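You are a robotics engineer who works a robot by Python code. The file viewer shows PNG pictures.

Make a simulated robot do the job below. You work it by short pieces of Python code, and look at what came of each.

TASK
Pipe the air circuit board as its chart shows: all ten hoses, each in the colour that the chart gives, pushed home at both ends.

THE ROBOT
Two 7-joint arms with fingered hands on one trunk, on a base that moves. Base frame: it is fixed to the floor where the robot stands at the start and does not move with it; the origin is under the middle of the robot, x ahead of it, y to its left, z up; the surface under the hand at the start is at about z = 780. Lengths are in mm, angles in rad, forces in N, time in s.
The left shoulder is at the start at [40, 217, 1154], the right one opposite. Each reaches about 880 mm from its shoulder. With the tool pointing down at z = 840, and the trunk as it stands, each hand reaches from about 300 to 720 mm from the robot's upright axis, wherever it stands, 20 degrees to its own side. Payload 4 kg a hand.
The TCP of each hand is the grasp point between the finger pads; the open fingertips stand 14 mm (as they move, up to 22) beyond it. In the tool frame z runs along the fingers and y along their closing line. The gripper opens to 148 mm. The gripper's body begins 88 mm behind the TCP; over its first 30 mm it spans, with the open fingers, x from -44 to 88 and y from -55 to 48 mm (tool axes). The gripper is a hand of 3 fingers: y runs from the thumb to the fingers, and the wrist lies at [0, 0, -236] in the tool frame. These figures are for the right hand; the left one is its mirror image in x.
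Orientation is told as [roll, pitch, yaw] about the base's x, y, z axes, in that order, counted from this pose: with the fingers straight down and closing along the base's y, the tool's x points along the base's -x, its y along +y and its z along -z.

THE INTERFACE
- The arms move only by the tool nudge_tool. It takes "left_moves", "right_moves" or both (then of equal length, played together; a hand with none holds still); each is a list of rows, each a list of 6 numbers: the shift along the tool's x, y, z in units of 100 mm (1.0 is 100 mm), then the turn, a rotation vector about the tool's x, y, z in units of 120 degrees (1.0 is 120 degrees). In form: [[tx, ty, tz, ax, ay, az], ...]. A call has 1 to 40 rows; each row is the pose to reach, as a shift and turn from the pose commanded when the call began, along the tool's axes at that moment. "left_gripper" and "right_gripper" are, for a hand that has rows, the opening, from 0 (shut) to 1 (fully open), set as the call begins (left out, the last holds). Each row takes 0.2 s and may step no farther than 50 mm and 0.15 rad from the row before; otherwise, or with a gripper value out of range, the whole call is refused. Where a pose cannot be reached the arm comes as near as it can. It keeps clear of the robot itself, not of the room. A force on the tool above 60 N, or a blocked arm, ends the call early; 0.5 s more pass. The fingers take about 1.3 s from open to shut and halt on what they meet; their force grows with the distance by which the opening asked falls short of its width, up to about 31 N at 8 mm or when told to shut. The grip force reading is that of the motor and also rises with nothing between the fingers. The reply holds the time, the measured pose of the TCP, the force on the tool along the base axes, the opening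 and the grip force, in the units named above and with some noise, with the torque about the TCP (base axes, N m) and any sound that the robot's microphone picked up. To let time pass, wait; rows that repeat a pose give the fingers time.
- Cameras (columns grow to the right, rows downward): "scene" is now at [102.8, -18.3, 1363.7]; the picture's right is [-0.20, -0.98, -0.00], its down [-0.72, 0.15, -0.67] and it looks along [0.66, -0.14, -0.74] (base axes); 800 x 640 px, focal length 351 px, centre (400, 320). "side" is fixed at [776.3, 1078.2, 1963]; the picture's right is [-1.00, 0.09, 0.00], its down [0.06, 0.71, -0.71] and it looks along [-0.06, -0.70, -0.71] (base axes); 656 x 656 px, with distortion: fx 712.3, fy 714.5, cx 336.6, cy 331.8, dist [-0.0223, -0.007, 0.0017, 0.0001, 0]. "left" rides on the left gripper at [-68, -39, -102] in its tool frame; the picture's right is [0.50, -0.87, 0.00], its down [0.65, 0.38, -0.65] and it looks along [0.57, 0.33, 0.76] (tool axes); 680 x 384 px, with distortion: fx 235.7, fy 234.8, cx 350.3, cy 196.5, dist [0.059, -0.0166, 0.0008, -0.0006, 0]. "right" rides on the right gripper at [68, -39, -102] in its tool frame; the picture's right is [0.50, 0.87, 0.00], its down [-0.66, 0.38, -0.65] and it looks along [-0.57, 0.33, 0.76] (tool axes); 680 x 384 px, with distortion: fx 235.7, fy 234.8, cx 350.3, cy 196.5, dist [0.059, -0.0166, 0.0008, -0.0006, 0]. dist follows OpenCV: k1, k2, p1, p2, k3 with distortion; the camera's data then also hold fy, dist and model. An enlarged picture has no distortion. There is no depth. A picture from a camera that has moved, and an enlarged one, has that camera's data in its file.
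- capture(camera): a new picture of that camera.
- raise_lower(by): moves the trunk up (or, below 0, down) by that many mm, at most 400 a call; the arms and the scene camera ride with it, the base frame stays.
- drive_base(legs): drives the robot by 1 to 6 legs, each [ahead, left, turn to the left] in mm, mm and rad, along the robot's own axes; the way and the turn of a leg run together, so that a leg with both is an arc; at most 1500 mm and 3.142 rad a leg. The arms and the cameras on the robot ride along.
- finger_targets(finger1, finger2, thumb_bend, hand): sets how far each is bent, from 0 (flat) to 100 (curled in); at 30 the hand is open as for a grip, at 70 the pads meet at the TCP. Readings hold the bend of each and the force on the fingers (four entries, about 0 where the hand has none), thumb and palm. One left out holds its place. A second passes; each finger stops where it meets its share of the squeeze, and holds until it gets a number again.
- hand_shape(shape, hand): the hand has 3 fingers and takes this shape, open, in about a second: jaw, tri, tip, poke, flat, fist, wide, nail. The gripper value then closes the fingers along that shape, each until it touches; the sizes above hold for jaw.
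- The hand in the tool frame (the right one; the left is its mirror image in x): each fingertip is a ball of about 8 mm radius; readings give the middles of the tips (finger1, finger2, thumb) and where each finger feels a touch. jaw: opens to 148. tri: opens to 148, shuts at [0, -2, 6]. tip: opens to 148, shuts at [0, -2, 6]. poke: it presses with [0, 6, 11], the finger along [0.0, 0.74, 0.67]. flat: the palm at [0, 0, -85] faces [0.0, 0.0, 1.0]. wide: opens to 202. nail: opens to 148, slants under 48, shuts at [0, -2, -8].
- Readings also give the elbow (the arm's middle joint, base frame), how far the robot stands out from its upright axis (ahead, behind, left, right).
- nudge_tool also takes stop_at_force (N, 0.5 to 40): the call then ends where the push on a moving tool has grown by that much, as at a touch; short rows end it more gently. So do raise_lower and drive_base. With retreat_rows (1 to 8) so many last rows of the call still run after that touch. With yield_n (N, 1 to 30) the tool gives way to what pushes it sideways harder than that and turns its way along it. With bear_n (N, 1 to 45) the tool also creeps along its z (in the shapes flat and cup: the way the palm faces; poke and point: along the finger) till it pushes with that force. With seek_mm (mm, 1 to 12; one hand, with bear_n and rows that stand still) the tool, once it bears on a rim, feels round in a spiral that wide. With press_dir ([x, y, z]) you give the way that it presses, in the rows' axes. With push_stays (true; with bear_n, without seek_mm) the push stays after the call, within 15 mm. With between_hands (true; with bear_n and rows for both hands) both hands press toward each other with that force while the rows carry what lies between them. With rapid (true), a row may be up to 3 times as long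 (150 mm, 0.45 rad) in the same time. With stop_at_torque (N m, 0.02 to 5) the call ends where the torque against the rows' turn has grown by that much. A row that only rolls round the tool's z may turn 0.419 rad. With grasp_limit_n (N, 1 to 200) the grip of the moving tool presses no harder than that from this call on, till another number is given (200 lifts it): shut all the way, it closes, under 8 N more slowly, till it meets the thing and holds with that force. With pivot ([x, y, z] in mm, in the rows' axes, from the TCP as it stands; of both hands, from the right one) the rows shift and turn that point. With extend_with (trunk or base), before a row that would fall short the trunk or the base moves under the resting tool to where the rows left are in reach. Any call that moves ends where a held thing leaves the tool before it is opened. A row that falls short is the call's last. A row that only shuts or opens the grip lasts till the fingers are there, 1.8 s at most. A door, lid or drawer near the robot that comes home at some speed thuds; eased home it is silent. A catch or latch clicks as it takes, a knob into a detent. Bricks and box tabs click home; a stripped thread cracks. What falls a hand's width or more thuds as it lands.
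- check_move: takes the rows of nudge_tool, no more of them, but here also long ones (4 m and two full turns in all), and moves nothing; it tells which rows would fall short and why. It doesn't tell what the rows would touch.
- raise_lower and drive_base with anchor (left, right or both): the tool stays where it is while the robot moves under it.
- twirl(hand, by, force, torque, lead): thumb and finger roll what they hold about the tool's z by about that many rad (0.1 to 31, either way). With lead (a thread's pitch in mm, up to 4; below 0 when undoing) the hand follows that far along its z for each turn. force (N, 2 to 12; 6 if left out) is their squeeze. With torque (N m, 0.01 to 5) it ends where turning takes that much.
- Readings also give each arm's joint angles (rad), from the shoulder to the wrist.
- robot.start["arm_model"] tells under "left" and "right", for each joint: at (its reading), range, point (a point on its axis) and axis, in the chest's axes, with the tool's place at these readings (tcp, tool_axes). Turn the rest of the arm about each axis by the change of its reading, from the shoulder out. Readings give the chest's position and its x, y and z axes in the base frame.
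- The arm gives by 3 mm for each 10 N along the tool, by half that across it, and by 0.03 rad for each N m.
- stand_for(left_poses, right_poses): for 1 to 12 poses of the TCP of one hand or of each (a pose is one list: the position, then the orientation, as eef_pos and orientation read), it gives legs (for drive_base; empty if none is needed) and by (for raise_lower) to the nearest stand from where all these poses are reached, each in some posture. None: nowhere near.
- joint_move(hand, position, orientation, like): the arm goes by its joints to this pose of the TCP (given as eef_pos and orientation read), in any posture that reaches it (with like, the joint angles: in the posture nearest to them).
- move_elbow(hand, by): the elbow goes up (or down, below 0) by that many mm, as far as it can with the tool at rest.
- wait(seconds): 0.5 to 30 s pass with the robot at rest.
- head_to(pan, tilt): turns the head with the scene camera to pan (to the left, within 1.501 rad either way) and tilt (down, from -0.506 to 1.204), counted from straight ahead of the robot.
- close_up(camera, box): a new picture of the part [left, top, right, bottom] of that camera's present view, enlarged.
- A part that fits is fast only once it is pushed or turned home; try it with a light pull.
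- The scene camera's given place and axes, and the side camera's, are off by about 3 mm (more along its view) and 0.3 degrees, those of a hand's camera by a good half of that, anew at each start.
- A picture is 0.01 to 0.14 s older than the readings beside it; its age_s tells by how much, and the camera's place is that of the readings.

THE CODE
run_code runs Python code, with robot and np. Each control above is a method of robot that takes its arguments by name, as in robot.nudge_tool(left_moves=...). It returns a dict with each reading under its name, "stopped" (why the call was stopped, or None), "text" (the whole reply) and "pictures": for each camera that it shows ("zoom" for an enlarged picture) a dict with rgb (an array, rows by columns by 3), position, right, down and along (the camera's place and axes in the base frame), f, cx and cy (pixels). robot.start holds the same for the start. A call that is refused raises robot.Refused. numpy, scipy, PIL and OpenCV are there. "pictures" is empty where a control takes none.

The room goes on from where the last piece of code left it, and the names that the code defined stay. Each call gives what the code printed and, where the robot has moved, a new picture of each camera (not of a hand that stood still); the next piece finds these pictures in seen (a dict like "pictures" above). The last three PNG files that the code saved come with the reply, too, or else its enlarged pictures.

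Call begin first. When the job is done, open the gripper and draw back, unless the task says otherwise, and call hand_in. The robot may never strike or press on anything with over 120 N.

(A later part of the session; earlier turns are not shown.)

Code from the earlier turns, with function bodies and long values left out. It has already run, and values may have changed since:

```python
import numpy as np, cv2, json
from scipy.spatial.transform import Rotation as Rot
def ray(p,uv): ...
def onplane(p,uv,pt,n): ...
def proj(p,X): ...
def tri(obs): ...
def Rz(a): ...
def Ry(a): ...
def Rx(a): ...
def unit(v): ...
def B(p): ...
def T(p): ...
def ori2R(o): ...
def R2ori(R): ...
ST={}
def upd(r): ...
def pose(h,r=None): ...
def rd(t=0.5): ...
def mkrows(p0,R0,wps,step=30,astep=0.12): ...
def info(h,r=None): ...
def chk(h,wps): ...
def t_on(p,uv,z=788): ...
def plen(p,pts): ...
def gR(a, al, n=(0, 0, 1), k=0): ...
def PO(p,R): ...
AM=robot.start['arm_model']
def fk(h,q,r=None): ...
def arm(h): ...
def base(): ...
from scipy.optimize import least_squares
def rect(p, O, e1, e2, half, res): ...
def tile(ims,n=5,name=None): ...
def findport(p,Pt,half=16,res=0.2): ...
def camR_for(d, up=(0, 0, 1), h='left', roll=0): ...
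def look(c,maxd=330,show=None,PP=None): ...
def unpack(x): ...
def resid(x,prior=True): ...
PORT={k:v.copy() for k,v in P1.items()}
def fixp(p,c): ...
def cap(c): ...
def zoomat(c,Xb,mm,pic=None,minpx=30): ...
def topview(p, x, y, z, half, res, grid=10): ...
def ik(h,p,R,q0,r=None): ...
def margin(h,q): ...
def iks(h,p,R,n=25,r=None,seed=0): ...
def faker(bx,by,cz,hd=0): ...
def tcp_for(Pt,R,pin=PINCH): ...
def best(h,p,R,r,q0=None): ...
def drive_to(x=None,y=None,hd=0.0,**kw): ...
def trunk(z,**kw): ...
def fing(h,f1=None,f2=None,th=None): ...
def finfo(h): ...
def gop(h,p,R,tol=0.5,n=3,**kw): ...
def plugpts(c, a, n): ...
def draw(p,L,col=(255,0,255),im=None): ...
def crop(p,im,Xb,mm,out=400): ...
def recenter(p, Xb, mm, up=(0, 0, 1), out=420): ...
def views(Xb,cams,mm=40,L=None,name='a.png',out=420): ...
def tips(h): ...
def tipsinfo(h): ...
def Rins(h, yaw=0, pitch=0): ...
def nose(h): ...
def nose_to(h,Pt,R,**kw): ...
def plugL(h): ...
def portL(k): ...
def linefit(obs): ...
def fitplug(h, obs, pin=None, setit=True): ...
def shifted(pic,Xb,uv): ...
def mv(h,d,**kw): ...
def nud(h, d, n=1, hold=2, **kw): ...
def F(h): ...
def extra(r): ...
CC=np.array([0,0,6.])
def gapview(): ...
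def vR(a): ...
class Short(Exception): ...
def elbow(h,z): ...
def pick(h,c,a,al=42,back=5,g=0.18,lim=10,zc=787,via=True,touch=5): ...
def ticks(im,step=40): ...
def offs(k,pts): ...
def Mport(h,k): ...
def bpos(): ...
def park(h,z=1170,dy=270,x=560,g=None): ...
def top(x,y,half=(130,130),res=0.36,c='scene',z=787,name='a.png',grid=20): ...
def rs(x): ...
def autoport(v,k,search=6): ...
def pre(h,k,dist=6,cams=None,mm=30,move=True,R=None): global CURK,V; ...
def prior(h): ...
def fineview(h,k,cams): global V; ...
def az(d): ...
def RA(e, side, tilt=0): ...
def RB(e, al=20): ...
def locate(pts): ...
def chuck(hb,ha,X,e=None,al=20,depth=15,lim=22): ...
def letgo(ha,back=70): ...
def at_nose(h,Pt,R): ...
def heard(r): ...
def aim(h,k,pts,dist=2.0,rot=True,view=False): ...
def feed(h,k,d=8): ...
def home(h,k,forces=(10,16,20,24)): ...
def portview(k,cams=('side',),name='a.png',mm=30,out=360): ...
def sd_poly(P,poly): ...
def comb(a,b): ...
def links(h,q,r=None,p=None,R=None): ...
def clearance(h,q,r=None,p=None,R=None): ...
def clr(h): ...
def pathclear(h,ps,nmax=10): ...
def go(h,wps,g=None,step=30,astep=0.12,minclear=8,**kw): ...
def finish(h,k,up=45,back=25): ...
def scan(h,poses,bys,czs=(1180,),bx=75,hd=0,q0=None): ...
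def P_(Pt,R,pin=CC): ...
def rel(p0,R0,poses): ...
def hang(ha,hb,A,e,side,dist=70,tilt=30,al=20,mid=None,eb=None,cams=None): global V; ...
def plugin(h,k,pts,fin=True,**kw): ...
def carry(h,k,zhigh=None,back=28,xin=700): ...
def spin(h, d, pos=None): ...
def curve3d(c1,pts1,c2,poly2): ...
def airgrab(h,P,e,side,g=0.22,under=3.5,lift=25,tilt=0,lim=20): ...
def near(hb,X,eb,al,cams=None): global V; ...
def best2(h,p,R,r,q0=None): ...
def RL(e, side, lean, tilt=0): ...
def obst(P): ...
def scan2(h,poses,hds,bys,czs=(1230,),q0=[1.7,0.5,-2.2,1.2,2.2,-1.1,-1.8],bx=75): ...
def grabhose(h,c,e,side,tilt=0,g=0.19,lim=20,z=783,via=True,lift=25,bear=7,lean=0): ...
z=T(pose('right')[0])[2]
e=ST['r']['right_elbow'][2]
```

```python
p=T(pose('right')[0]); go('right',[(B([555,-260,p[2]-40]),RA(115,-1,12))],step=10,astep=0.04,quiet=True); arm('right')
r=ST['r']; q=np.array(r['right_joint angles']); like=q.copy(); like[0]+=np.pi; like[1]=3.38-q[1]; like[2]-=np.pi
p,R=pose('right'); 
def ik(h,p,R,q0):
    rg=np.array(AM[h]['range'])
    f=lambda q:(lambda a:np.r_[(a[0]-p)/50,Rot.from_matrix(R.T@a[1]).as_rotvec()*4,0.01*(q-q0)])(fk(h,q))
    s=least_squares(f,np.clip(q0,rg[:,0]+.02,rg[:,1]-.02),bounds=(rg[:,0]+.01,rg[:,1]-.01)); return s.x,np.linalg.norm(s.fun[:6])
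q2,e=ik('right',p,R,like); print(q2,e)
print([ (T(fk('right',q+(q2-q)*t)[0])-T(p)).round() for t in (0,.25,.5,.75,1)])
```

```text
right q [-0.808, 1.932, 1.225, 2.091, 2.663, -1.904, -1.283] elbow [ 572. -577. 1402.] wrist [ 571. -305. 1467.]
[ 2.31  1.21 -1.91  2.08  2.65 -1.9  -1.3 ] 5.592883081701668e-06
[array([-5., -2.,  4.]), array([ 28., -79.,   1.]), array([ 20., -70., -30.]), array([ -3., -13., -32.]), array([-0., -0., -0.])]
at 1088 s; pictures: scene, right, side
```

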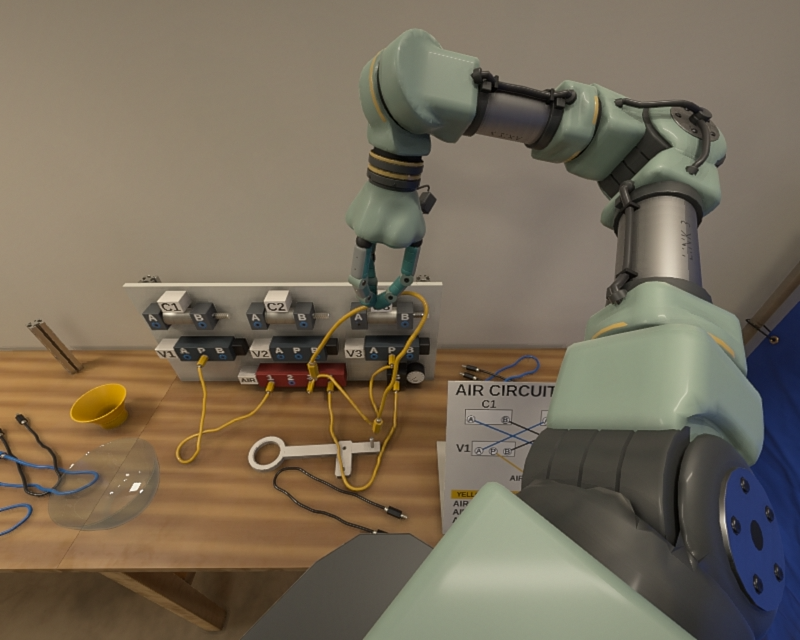

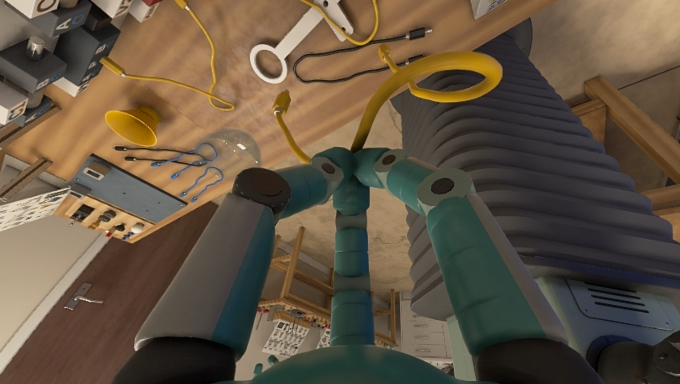

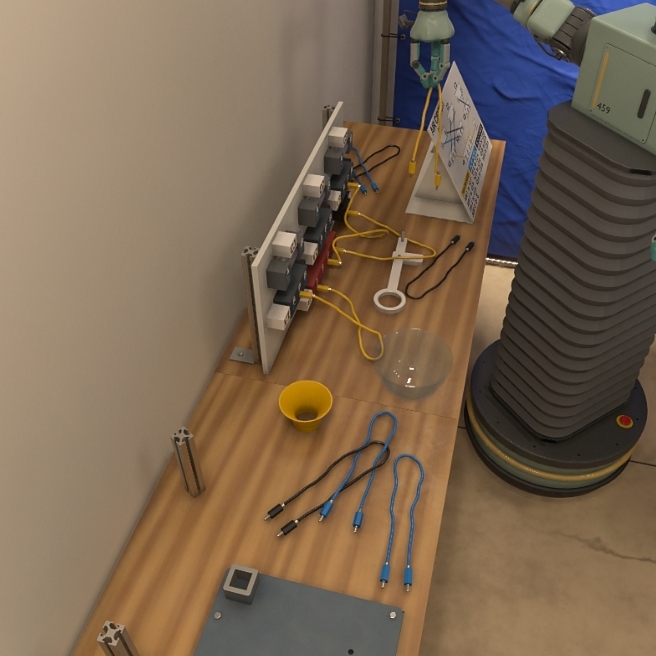

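```python
drive_to(68,-140,hd=0.8); rd(1)
r=ST['r']; p,R=pose('right'); q2,e=ik('right',p,R,q2); print(q2,e,T(p))
r=upd(robot.joint_move(hand='right',position=[float(x) for x in r['right_eef_pos']],orientation=[float(x) for x in r['right_orientation']],like=[float(x) for x in q2]))
print(r['stopped'],heard(r)); arm('right'); rd(1); info('right')
```

```text
base [  66.5 -139.8] 0.801 chest z 1299.4
[ 2.31  1.21 -1.91  2.08  2.66 -1.91 -1.29] 3.1032225176316954e-07 [ 552.99  -88.96 1234.1 ]
Traceback (most recent call last):
  File "code146", line 3, in <module>
    r=upd(robot.joint_move(hand='right',position=[float(x) for x in r['right_eef_pos']],orientation=[float(x) for x in r['right_orientation']],like=[float(x) for x in q2]))
          ~~~~~~~~~~~~~~~~^^^^^^^^^^^^^^^^^^^^^^^^^^^^^^^^^^^^^^^^^^^^^^^^^^^^^^^^^^^^^^^^^^^^^^^^^^^^^^^^^^^^^^^^^^^^^^^^^^^^^^^^^^^^^^^^^^^^^^^^^^^^^^^^^^^^^^^^^^^^^^^^^
Refused: it found no way there; nothing moved
at 1095 s; pictures: scene, right, left, side
```

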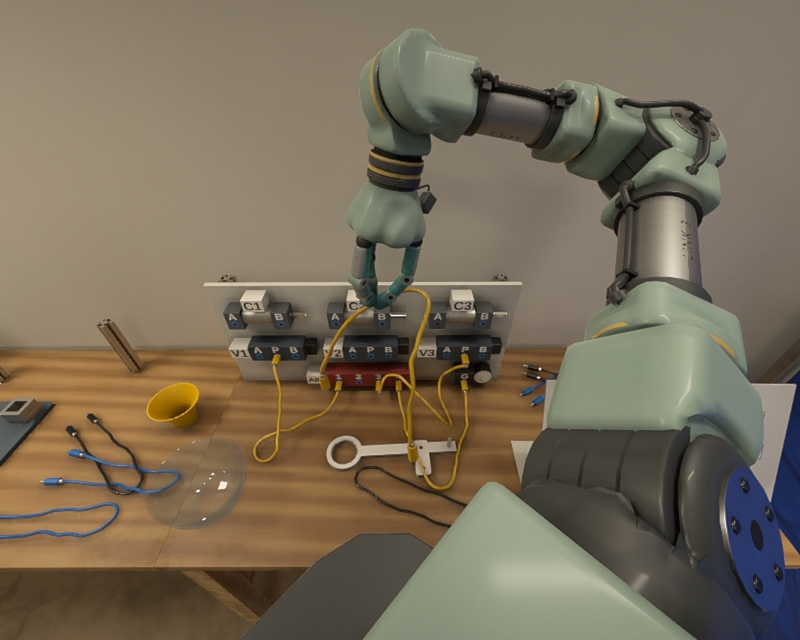

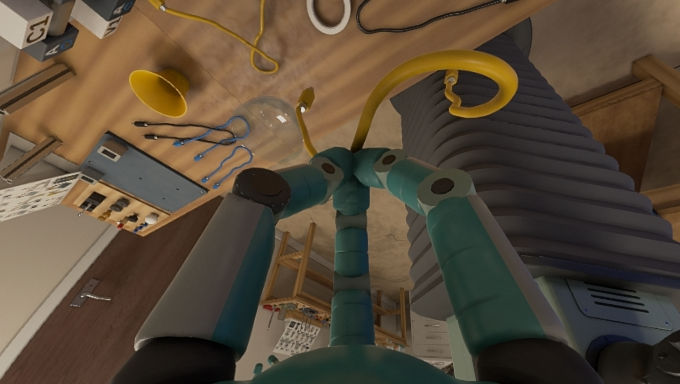

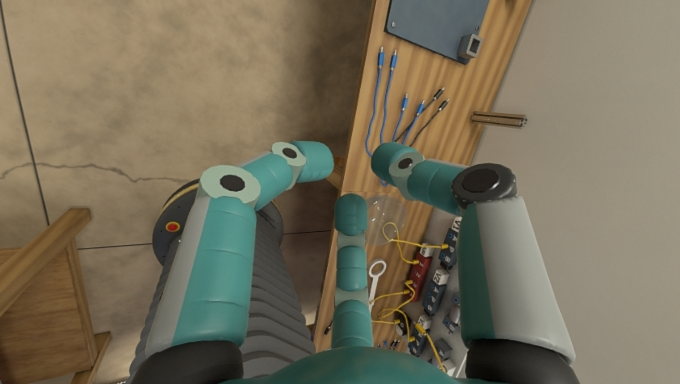

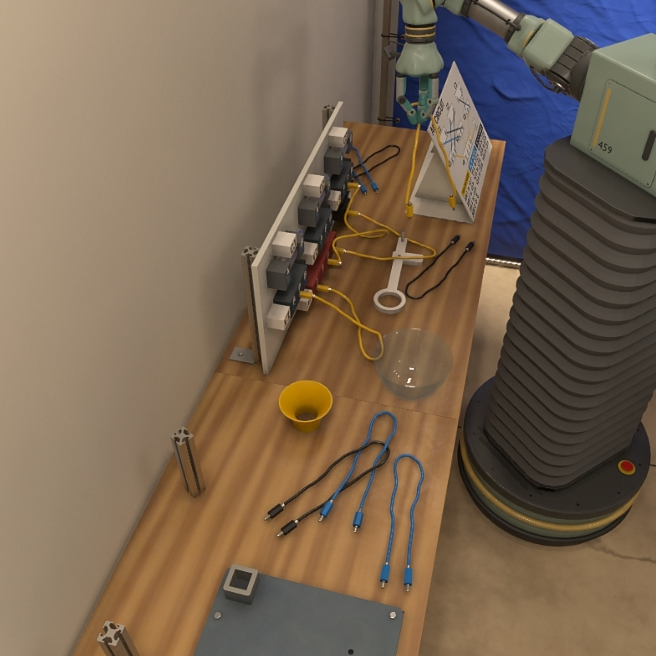

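```python
drive_to(70,20,hd=0.8); b=bpos(); drive_to(b[0],b[1],hd=0.35); upd(robot.head_to(pan=-0.45,tilt=0.7)); info('right'); info('left')
p=T(pose('right')[0]); go('right',[(B([555,-120,p[2]]),RA(112,-1,15))],step=10,astep=0.04,quiet=True); arm('right')
trunk(1215); rd(1.5); info('right')
V=views(B([550,-80,1000]),['right','scene','side'],170,out=400)
```

```text
base [71.5 16.1] 0.8 chest z 1300.0
base [74.1 18.5] 0.355 chest z 1300.5
right T [ 532.5 -143.3 1234.5] z [-0.    0.21 -0.98] y [-1.    0.01  0.  ] F [-0.8 -0.9 -0.3] w 0.0 gf 19.9 stop None
left T [ 379.3  585.1 1285.2] z [ 0.48  0.17 -0.86] y [-0.81 -0.3  -0.51] F [ 0.1 -0.1 -0.3] w 25.3 gf 0.1 stop None
right q [-0.873, 2.021, 1.203, 1.941, 2.71, -1.855, -1.777] elbow [ 435. -414. 1416.] wrist [ 572. -176. 1466.]
right T [ 555.8 -120.6 1144.3] z [-0.1   0.24 -0.97] y [-0.93 -0.37  0.  ] F [-0.5 -0.4  0.2] w 0.0 gf 20.4 stop None
at 1112 s; pictures: scene, right, left, side, a.png
```

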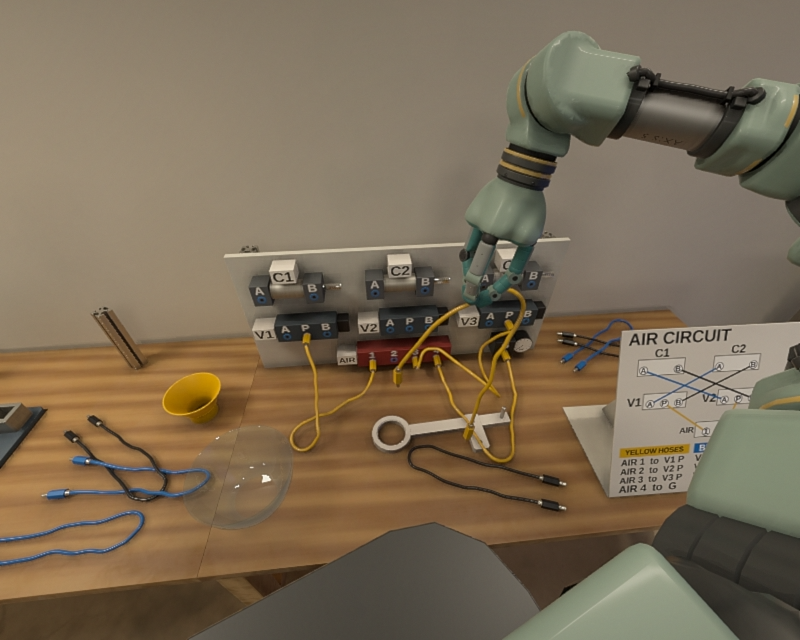

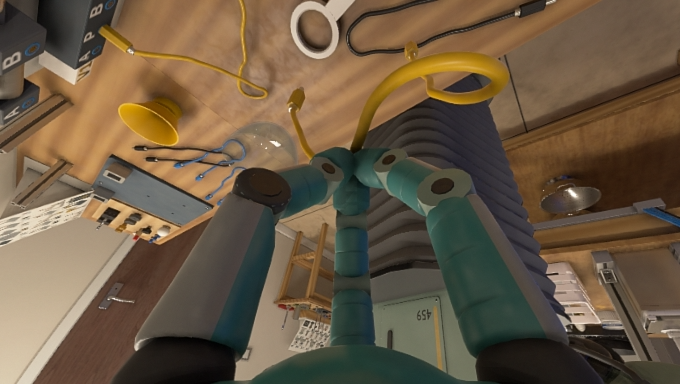

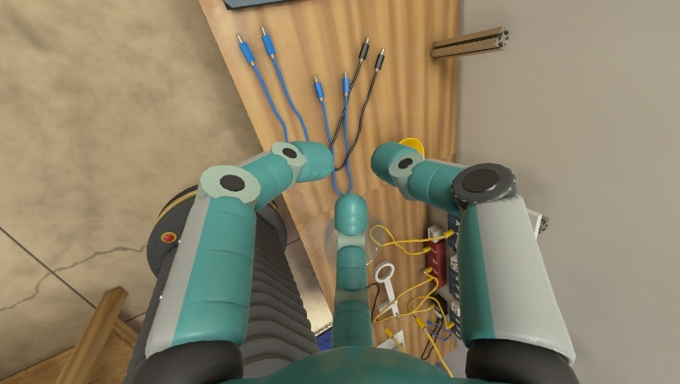

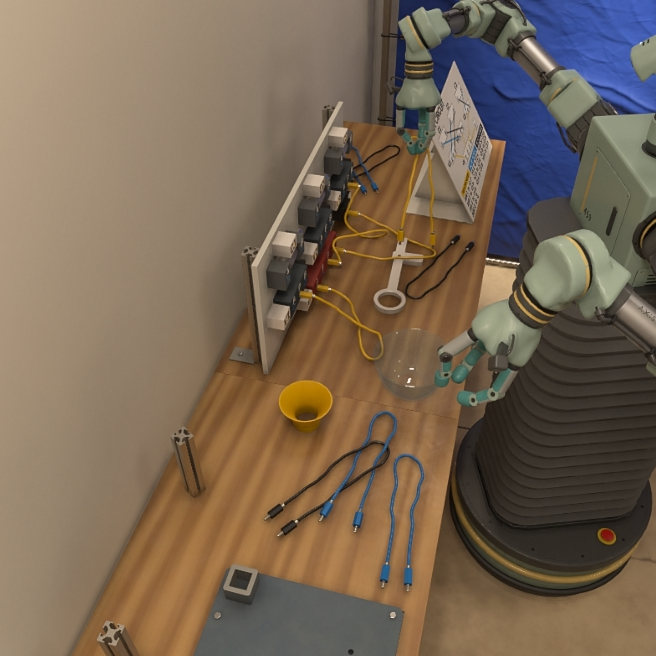

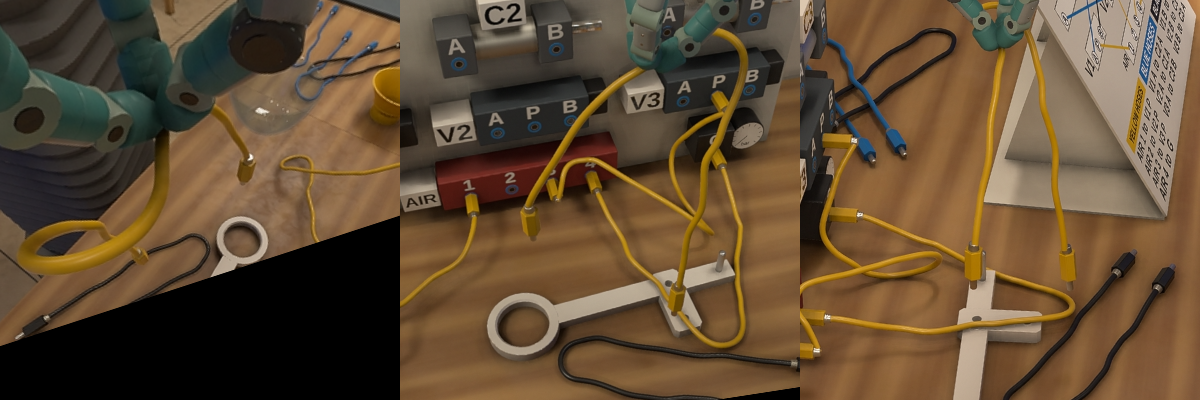

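```python
X=locate({'right':[((249,158),0)],'scene':[((128,208),0)],'side':[((174,245),0)]})
X2=locate({'scene':[((279,286),0)],'side':[((267,245),0)]})
```

```text
ferrule top [561.74 -17.54 997.25] res 2.3
ferrule top [ 499.08 -140.62  915.29] res 2.6
at 1112 s; pictures: none, as the robot has not moved
```

```python
go('left',[(B([500,300,1150]),RB(70,35))],quiet=True,g=0.4)
def near(hb,X,eb,al,cams=None):
    global V
    Pp=np.array(X)-[0,0,15]
    go(hb,[(tcp_for(Pp+az(eb)*75+[0,0,22],RB(eb,al),CC),RB(eb,al))],g=0.4,quiet=True); arm(hb); rd(1)
    V=views(B(Pp),cams or [hb,'scene','side'],55,out=400)
near('left',X,92,40)
```

```text
Traceback (most recent call last):
  File "code149", line 1, in <module>
    go('left',[(B([500,300,1150]),RB(70,35))],quiet=True,g=0.4)
    ~~^^^^^^^^^^^^^^^^^^^^^^^^^^^^^^^^^^^^^^^^^^^^^^^^^^^^^^^^^
  File "code77", line 41, in go
    return _go(h,wps,g=g,step=step,astep=astep,**kw)
  File "code46", line 7, in go
    if 'every row is in reach' not in t: raise Short(t.split('\n')[0])
                                         ^^^^^^^^^^^^^^^^^^^^^^^^^^^^^
Short: left hand would fall short: row 9, 10, 11, 12 (row 9: joint 5 at its end (1 is at the shoulder); short by 17.0 mm and 0.087 rad; another posture of the arm reaches the last pose; with extend_with the robot looks for a place from which the rows are in reach)
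at 1115 s; pictures: scene, side
```

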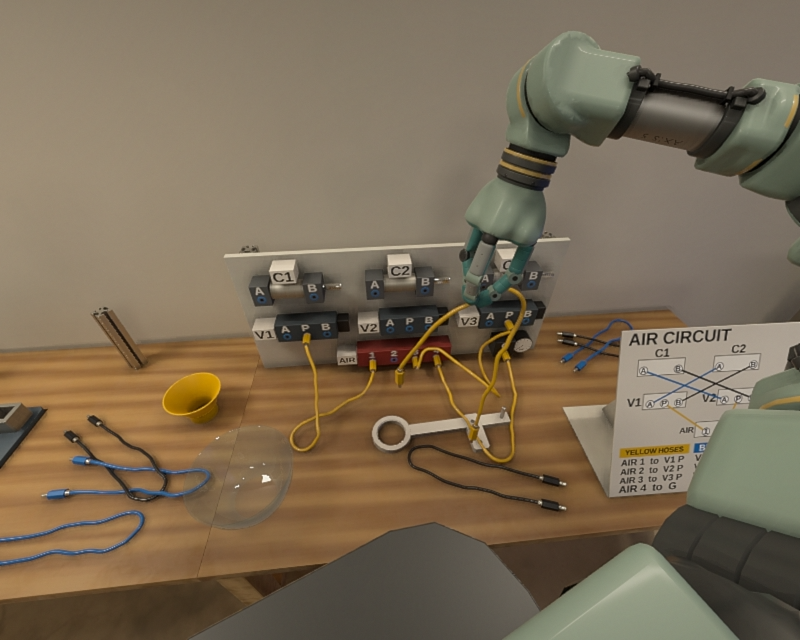

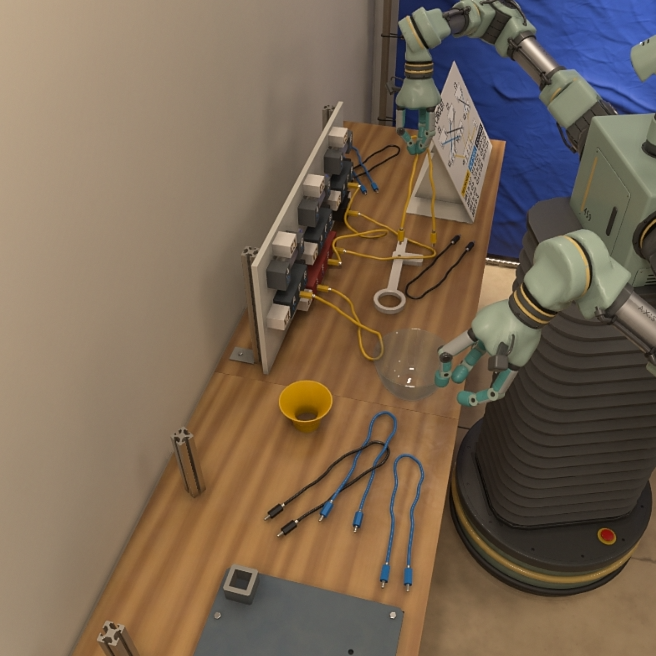

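```python
def near(hb,X,eb,al,cams=None,w=[]):
    global V
    Pp=np.array(X)-[0,0,15]
    go(hb,w+[(tcp_for(Pp+az(eb)*75+[0,0,22],RB(eb,al),CC),RB(eb,al))],g=0.4,quiet=True); arm(hb); rd(1)
    V=views(B(Pp),cams or [hb,'scene','side'],55,out=400)
near('left',X,98,40,w=[(B([480,300,1070]),RB(80,15))])
```

```text
left q [1.655, 0.258, -1.785, 1.621, 2.283, -0.894, -0.415] elbow [ 351.  421. 1241.] wrist [ 526.  210. 1189.]
at 1123 s; pictures: scene, left, side, a.png
```

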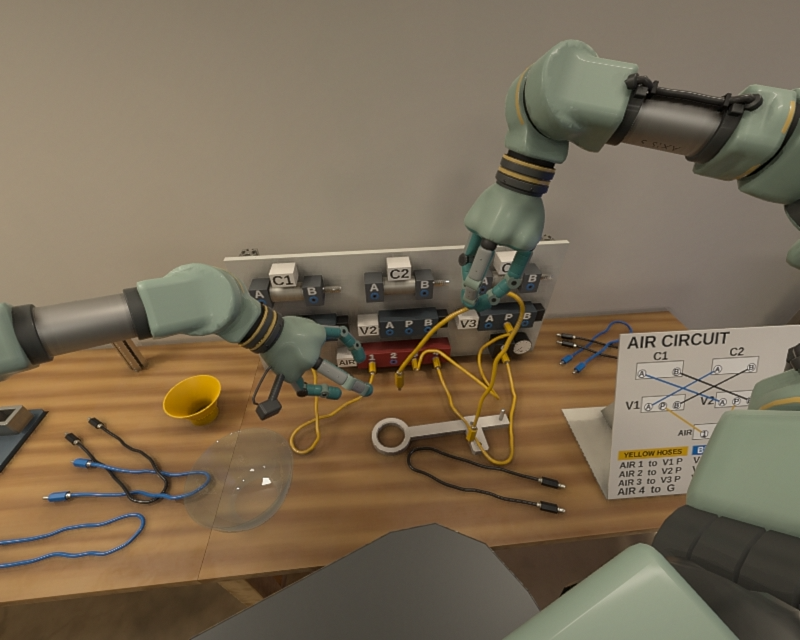

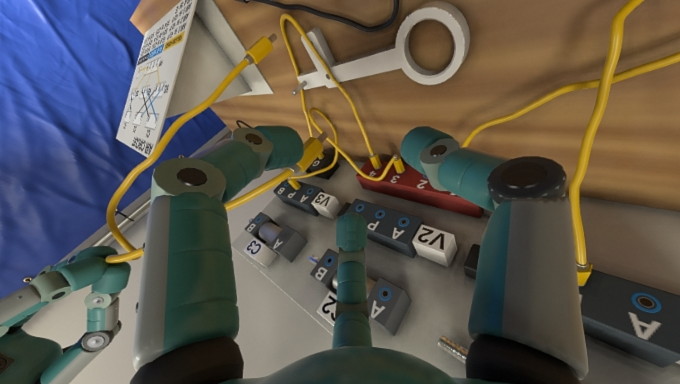

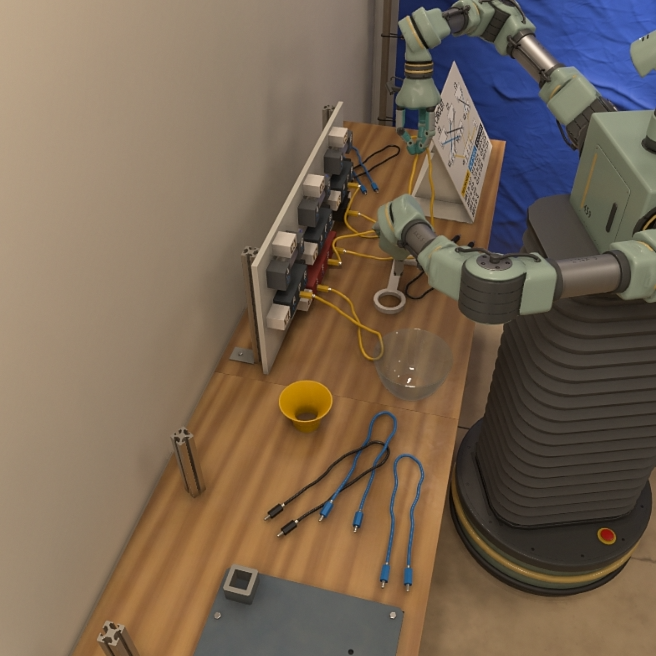

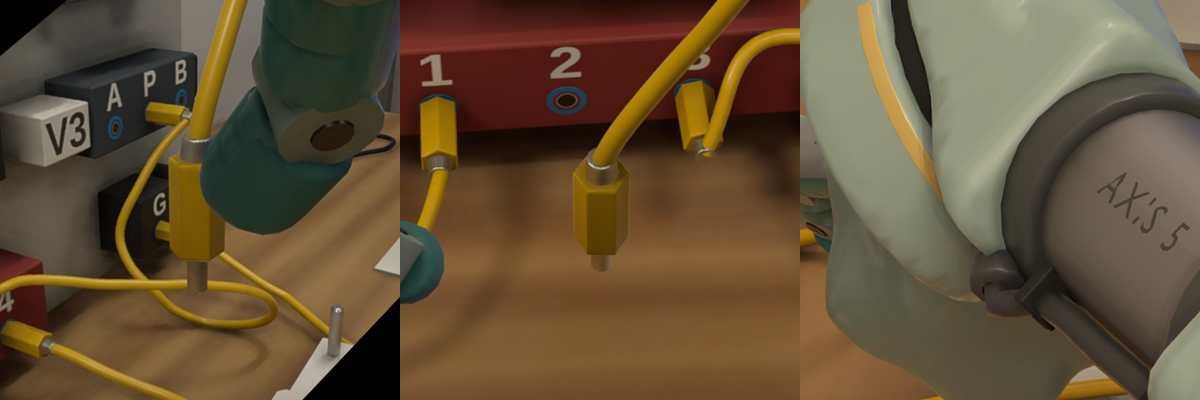

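```python
X=locate({'left':[((198,141),0),((197,289),45.5)],'scene':[((201,158),0),((200,269),45.5)]})
chuck('left','right',X,e=96,al=40,depth=15,lim=20); rd(0.5)
V=views(B(nose('left')+[0,0,20]),['left','scene','right'],40,out=400)
```

```text
ferrule top [562.07 -17.6  998.98] res 1.3
hose azimuth 96 dist 104.0 dz -144.0
left bend [67.0, 67.0, 69.0] tips [[-12.7, 5.8, 5.1], [12.4, 5.2, 4.8], [-0.2, -6.8, 3.9]] ff [17.5, 18.8, 0.1, 0.0, 14.6, 0.0] gf 19.9 [('left_touch', [[-8.0, 5.7, 5.5], [7.8, 4.5, 4.7], [-0.1, -2.6, 5.7]])]
at 1132 s; pictures: scene, left, side, a.png
```

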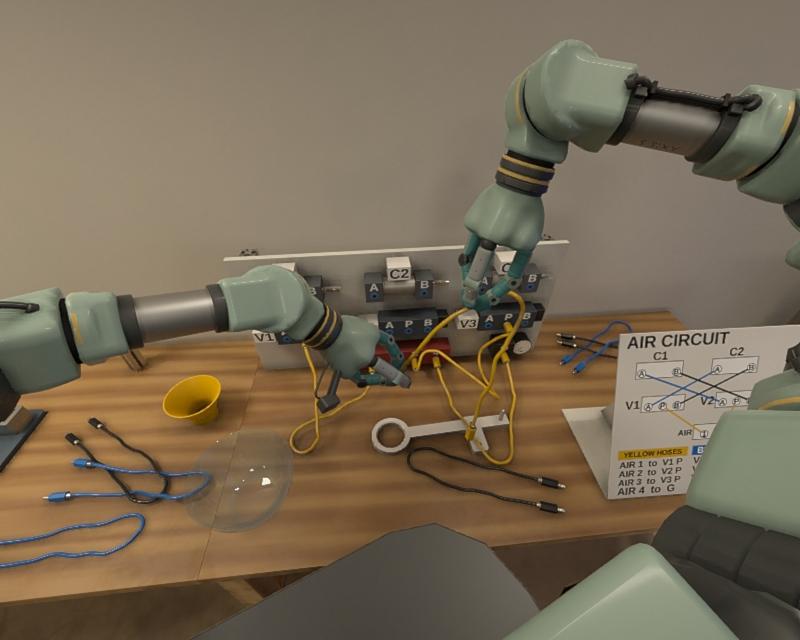

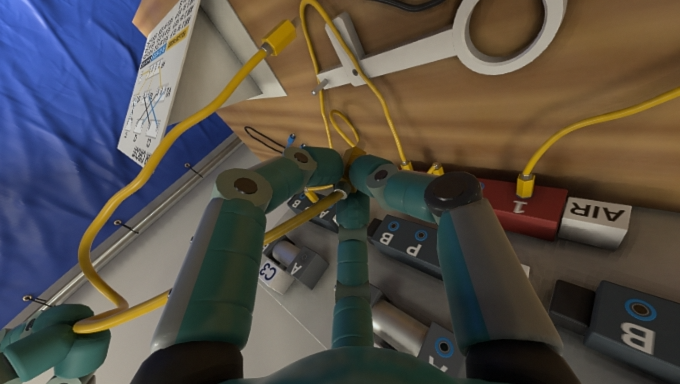

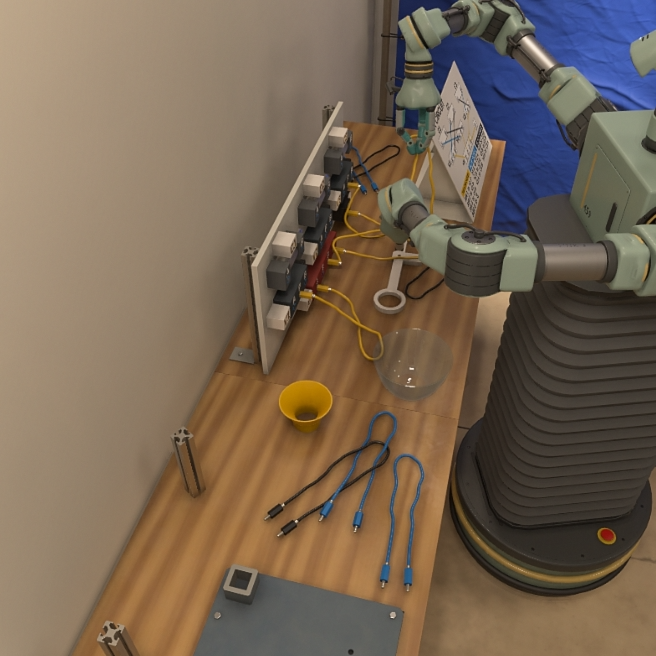

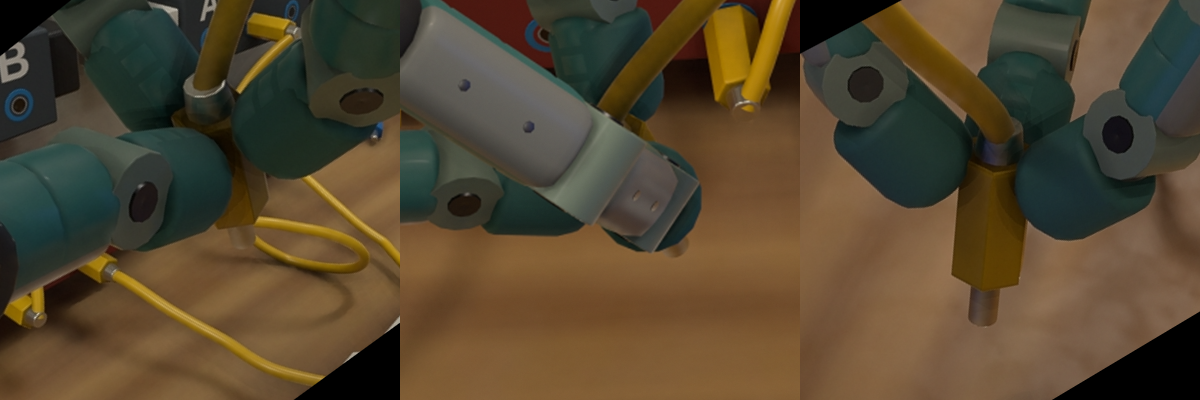

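```python
H=fitplug('left',[(V['left'],(206,90),46),(V['left'],(243,246),0.4),(V['right'],(197,130),46),(V['right'],(183,320),0.4),(V['scene'],(277,252),0.4)])
print('slant',np.degrees(np.arccos(H['ax'][2])))
b=bpos(); q=ST['r']['left_joint angles']; cz=ST['r']['chest position'][2]
print(clearance('left',q,faker(b[0]-25,b[1]+160,cz-75,0.355)))
drive_to(b[0]-25,b[1]+160,hd=0.355); clr('left'); trunk(cz-70); clr('left'); rd(1)
V=views(B([490,30,860]),['left','scene','side'],110,out=400)
```

```text
nose [-0.13 -7.6  40.45] ax [ 0.01 -0.35  0.94] world [563.49 -34.08 953.06] [ 0.04 -0.33 -0.94] res 0.51
slant 20.306551341260338
{'chart': (546, 'body'), 'board': (172, 'body'), 'wall': (320, 'body'), 'bowl': (82, 'body'), 'funnel': (187, 'body'), 'pin': (446, 'body'), 'tool': (246, 'body'), 'posts': (372, 'fore'), 'table': (174, 'body')}
base [ 47.8 178.5] 0.357 chest z 1216.7
left clear {}
left clear {}
at 1138 s; pictures: scene, right, left, side, a.png
```

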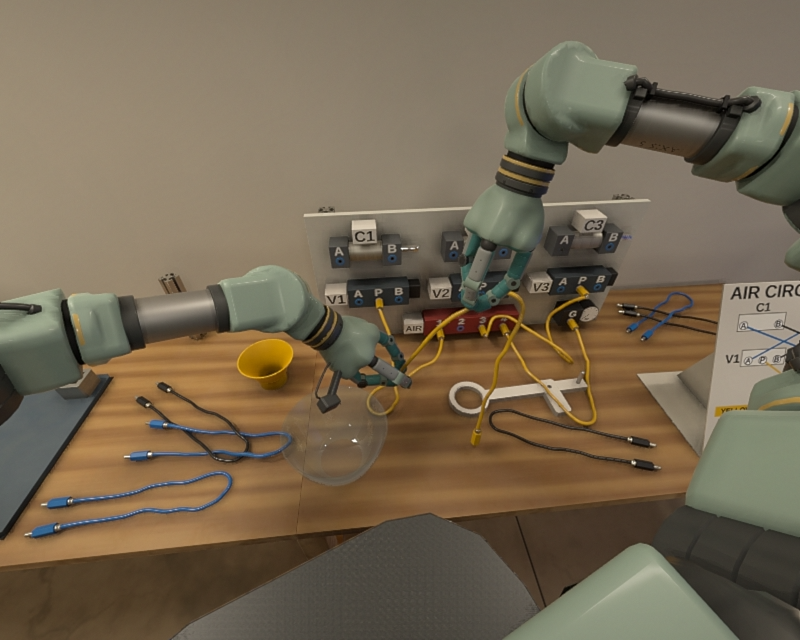

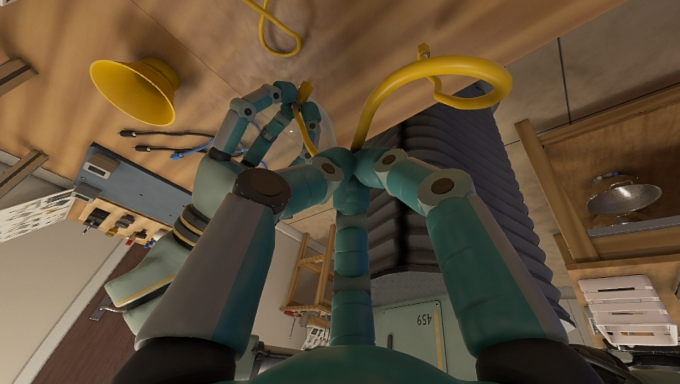

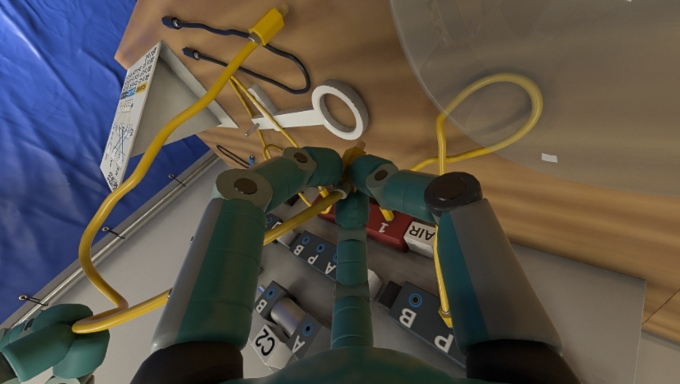

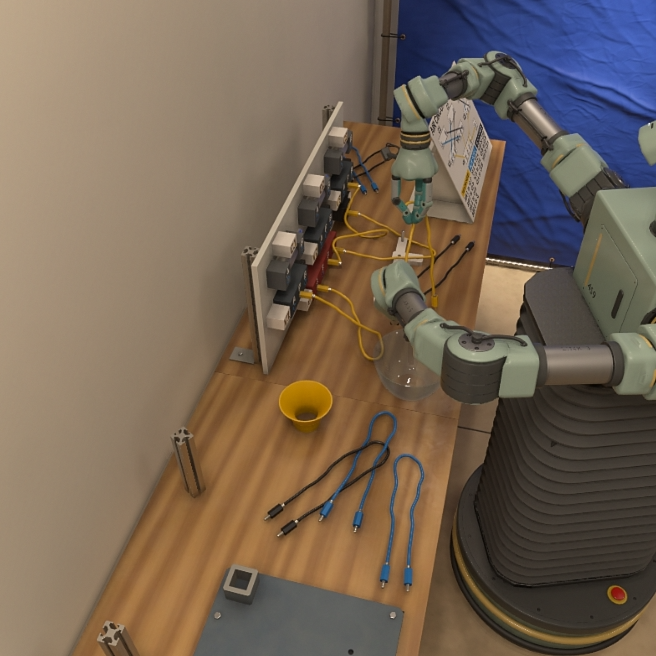

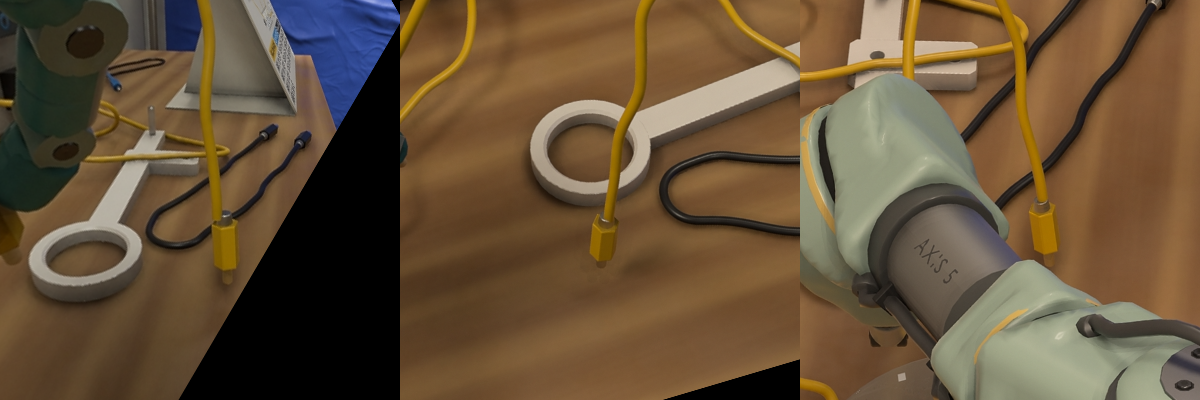

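```python
nud('right',[0,0,0],hold=5,right_gripper=0.35); rd(0.5); finfo('left')
p,R=pose('right'); go('right',[(p-R[:,2]*60,R)],quiet=True)
p,R=pose('left'); go('left',[(B(T(p)+[40,-70,60]),R)],quiet=True,step=12)
trunk(1200); info('left'); info('right'); arm('right')
```

```text
left bend [67.0, 67.0, 69.0] tips [[-14.0, 6.3, 4.9], [12.8, 5.9, 4.9], [0.5, -6.7, 5.1]] ff [16.2, 18.7, 0.1, 0.0, 16.2, 0.1] gf 20.0 [('left_touch', [[-8.2, 6.6, 5.3], [8.4, 3.6, 5.4], [-0.4, -1.7, 5.7]])]
left T [ 577.1   74.1 1031. ] z [ 0.07 -0.64 -0.77] y [ 0.09 -0.76  0.64] F [-0.7 -0.6 -0.7] w 9.3 gf 20.3 stop None
right T [ 537.3   23.4 1181.7] z [-0.09  0.24 -0.97] y [-0.93 -0.37 -0.  ] F [-0.3 -0.   0.1] w 52.0 gf 0.1 stop None
right q [-0.609, 2.093, 0.967, 1.82, 2.868, -1.897, -1.876] elbow [ 391. -251. 1356.] wrist [ 556.  -32. 1412.]
at 1149 s; pictures: scene, right, left, side
```

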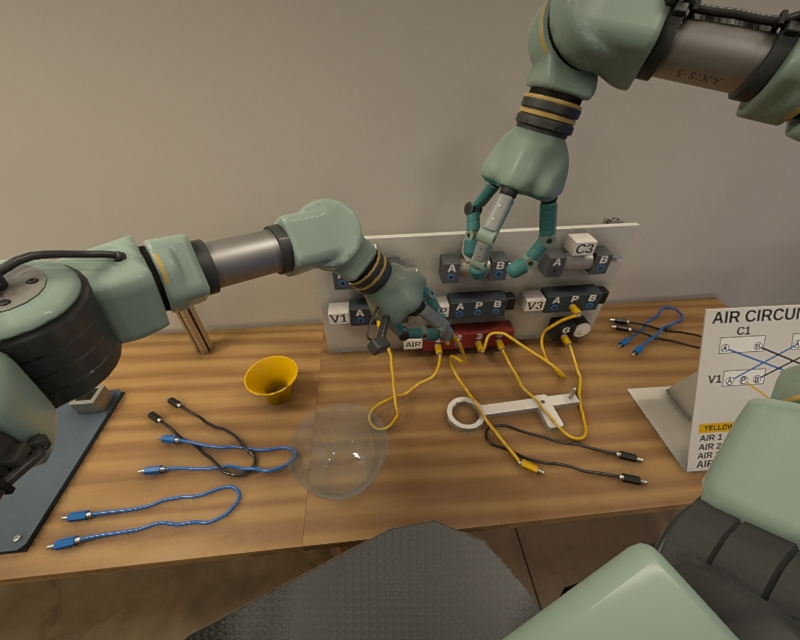

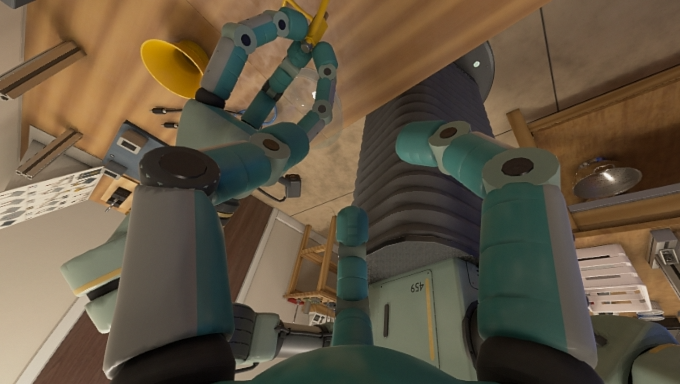

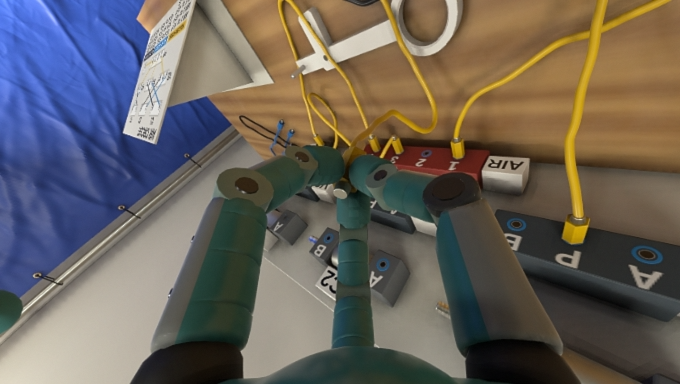

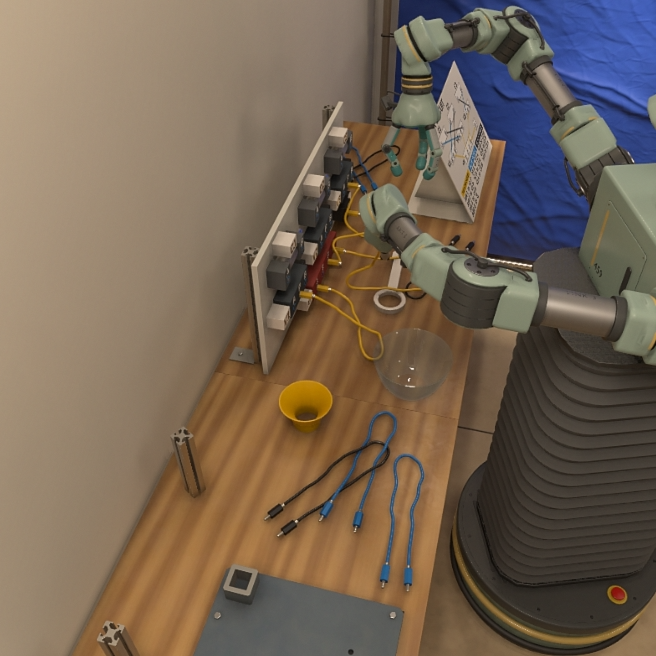

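```python
go('right',[(B([500,-100,1170]),RA(60,-1,10)),(B([460,-220,1130]),RA(10,-1,10))],quiet=True); arm('right')
r=ST['r']; q=np.array(r['right_joint angles']); like=q.copy(); like[0]+=np.pi; like[1]=3.38-q[1]; like[2]-=np.pi
p,R=pose('right'); q2,e=ik('right',p,R,like); print(q2,e)
print([ (T(fk('right',q+(q2-q)*t)[0])-T(p)).round() for t in (0,.25,.5,.75,1)])
elbow('right',1150); clr('right')
```

```text
right q [1.084, 1.967, -0.66, 2.136, 2.601, -2.075, -0.393] elbow [ 188. -370. 1278.] wrist [ 413. -228. 1364.]
[ 1.64  1.8  -1.    2.13  2.85 -2.56  0.02] 0.0006109941508106964
[array([-3., -0.,  3.]), array([-8., -1., -2.]), array([-9., -2., -4.]), array([-6., -1., -4.]), array([ 0., -0., -0.])]
right q [1.555, 1.824, -0.939, 2.142, 2.812, -2.491, -0.04] elbow [ 223. -374. 1220.] wrist [ 413. -228. 1364.]
right clear {}
at 1154 s; pictures: scene, right, side
```

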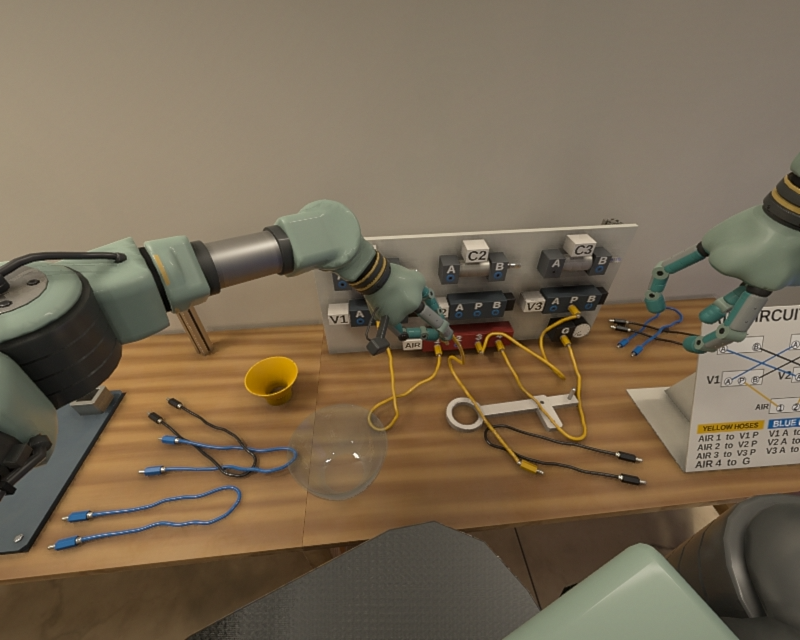

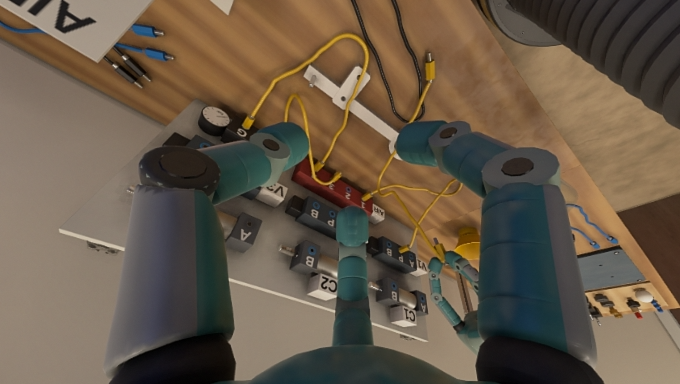

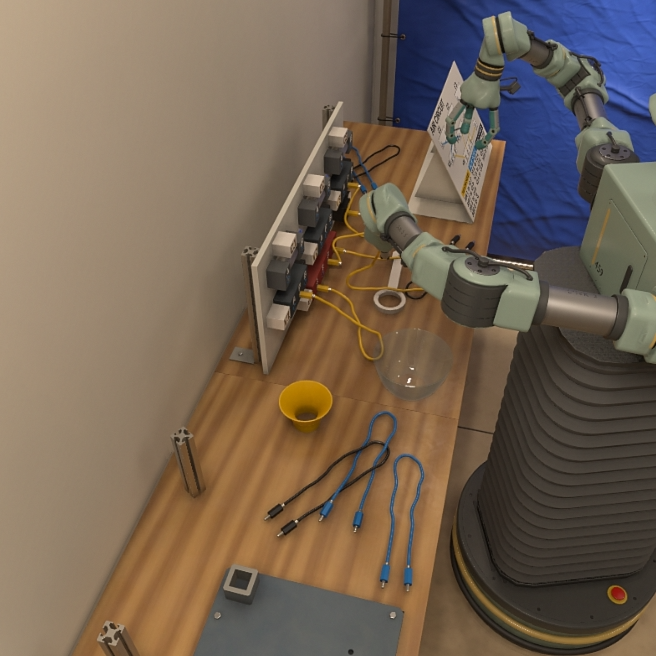

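```python
go('right',[(B([580,-150,1100]),RA(10,-1,25))],quiet=True); arm('right')
elbow('right',1330)
go('right',[(B([560,-120,1190]),RA(-10,-1,30))],quiet=True); arm('right')
b=bpos(); drive_to(70,-80,hd=0.357,anchor='left'); b=bpos(); info('right')
```

```text
right q [1.618, 1.616, -1.194, 2.135, 2.138, -1.944, -0.255] elbow [ 299. -352. 1213.] wrist [ 479. -165. 1316.]
right q [0.365, 1.958, -0.281, 2.135, 2.025, -1.316, -0.522] elbow [ 262. -340. 1334.] wrist [ 480. -165. 1316.]
right q [0.239, 2.295, -0.065, 2.213, 2.136, -1.267, -0.066] elbow [ 231. -279. 1443.] wrist [ 440.  -99. 1397.]
base [ 68.3 -80.6] 0.355 chest z 1201.7
right T [ 581.4 -376.3 1189.8] z [ 0.49 -0.09 -0.86] y [0.18 0.98 0.  ] F [0.6 0.8 0.6] w 52.0 gf 0.0 stop None
at 1166 s; pictures: scene, right, side
```

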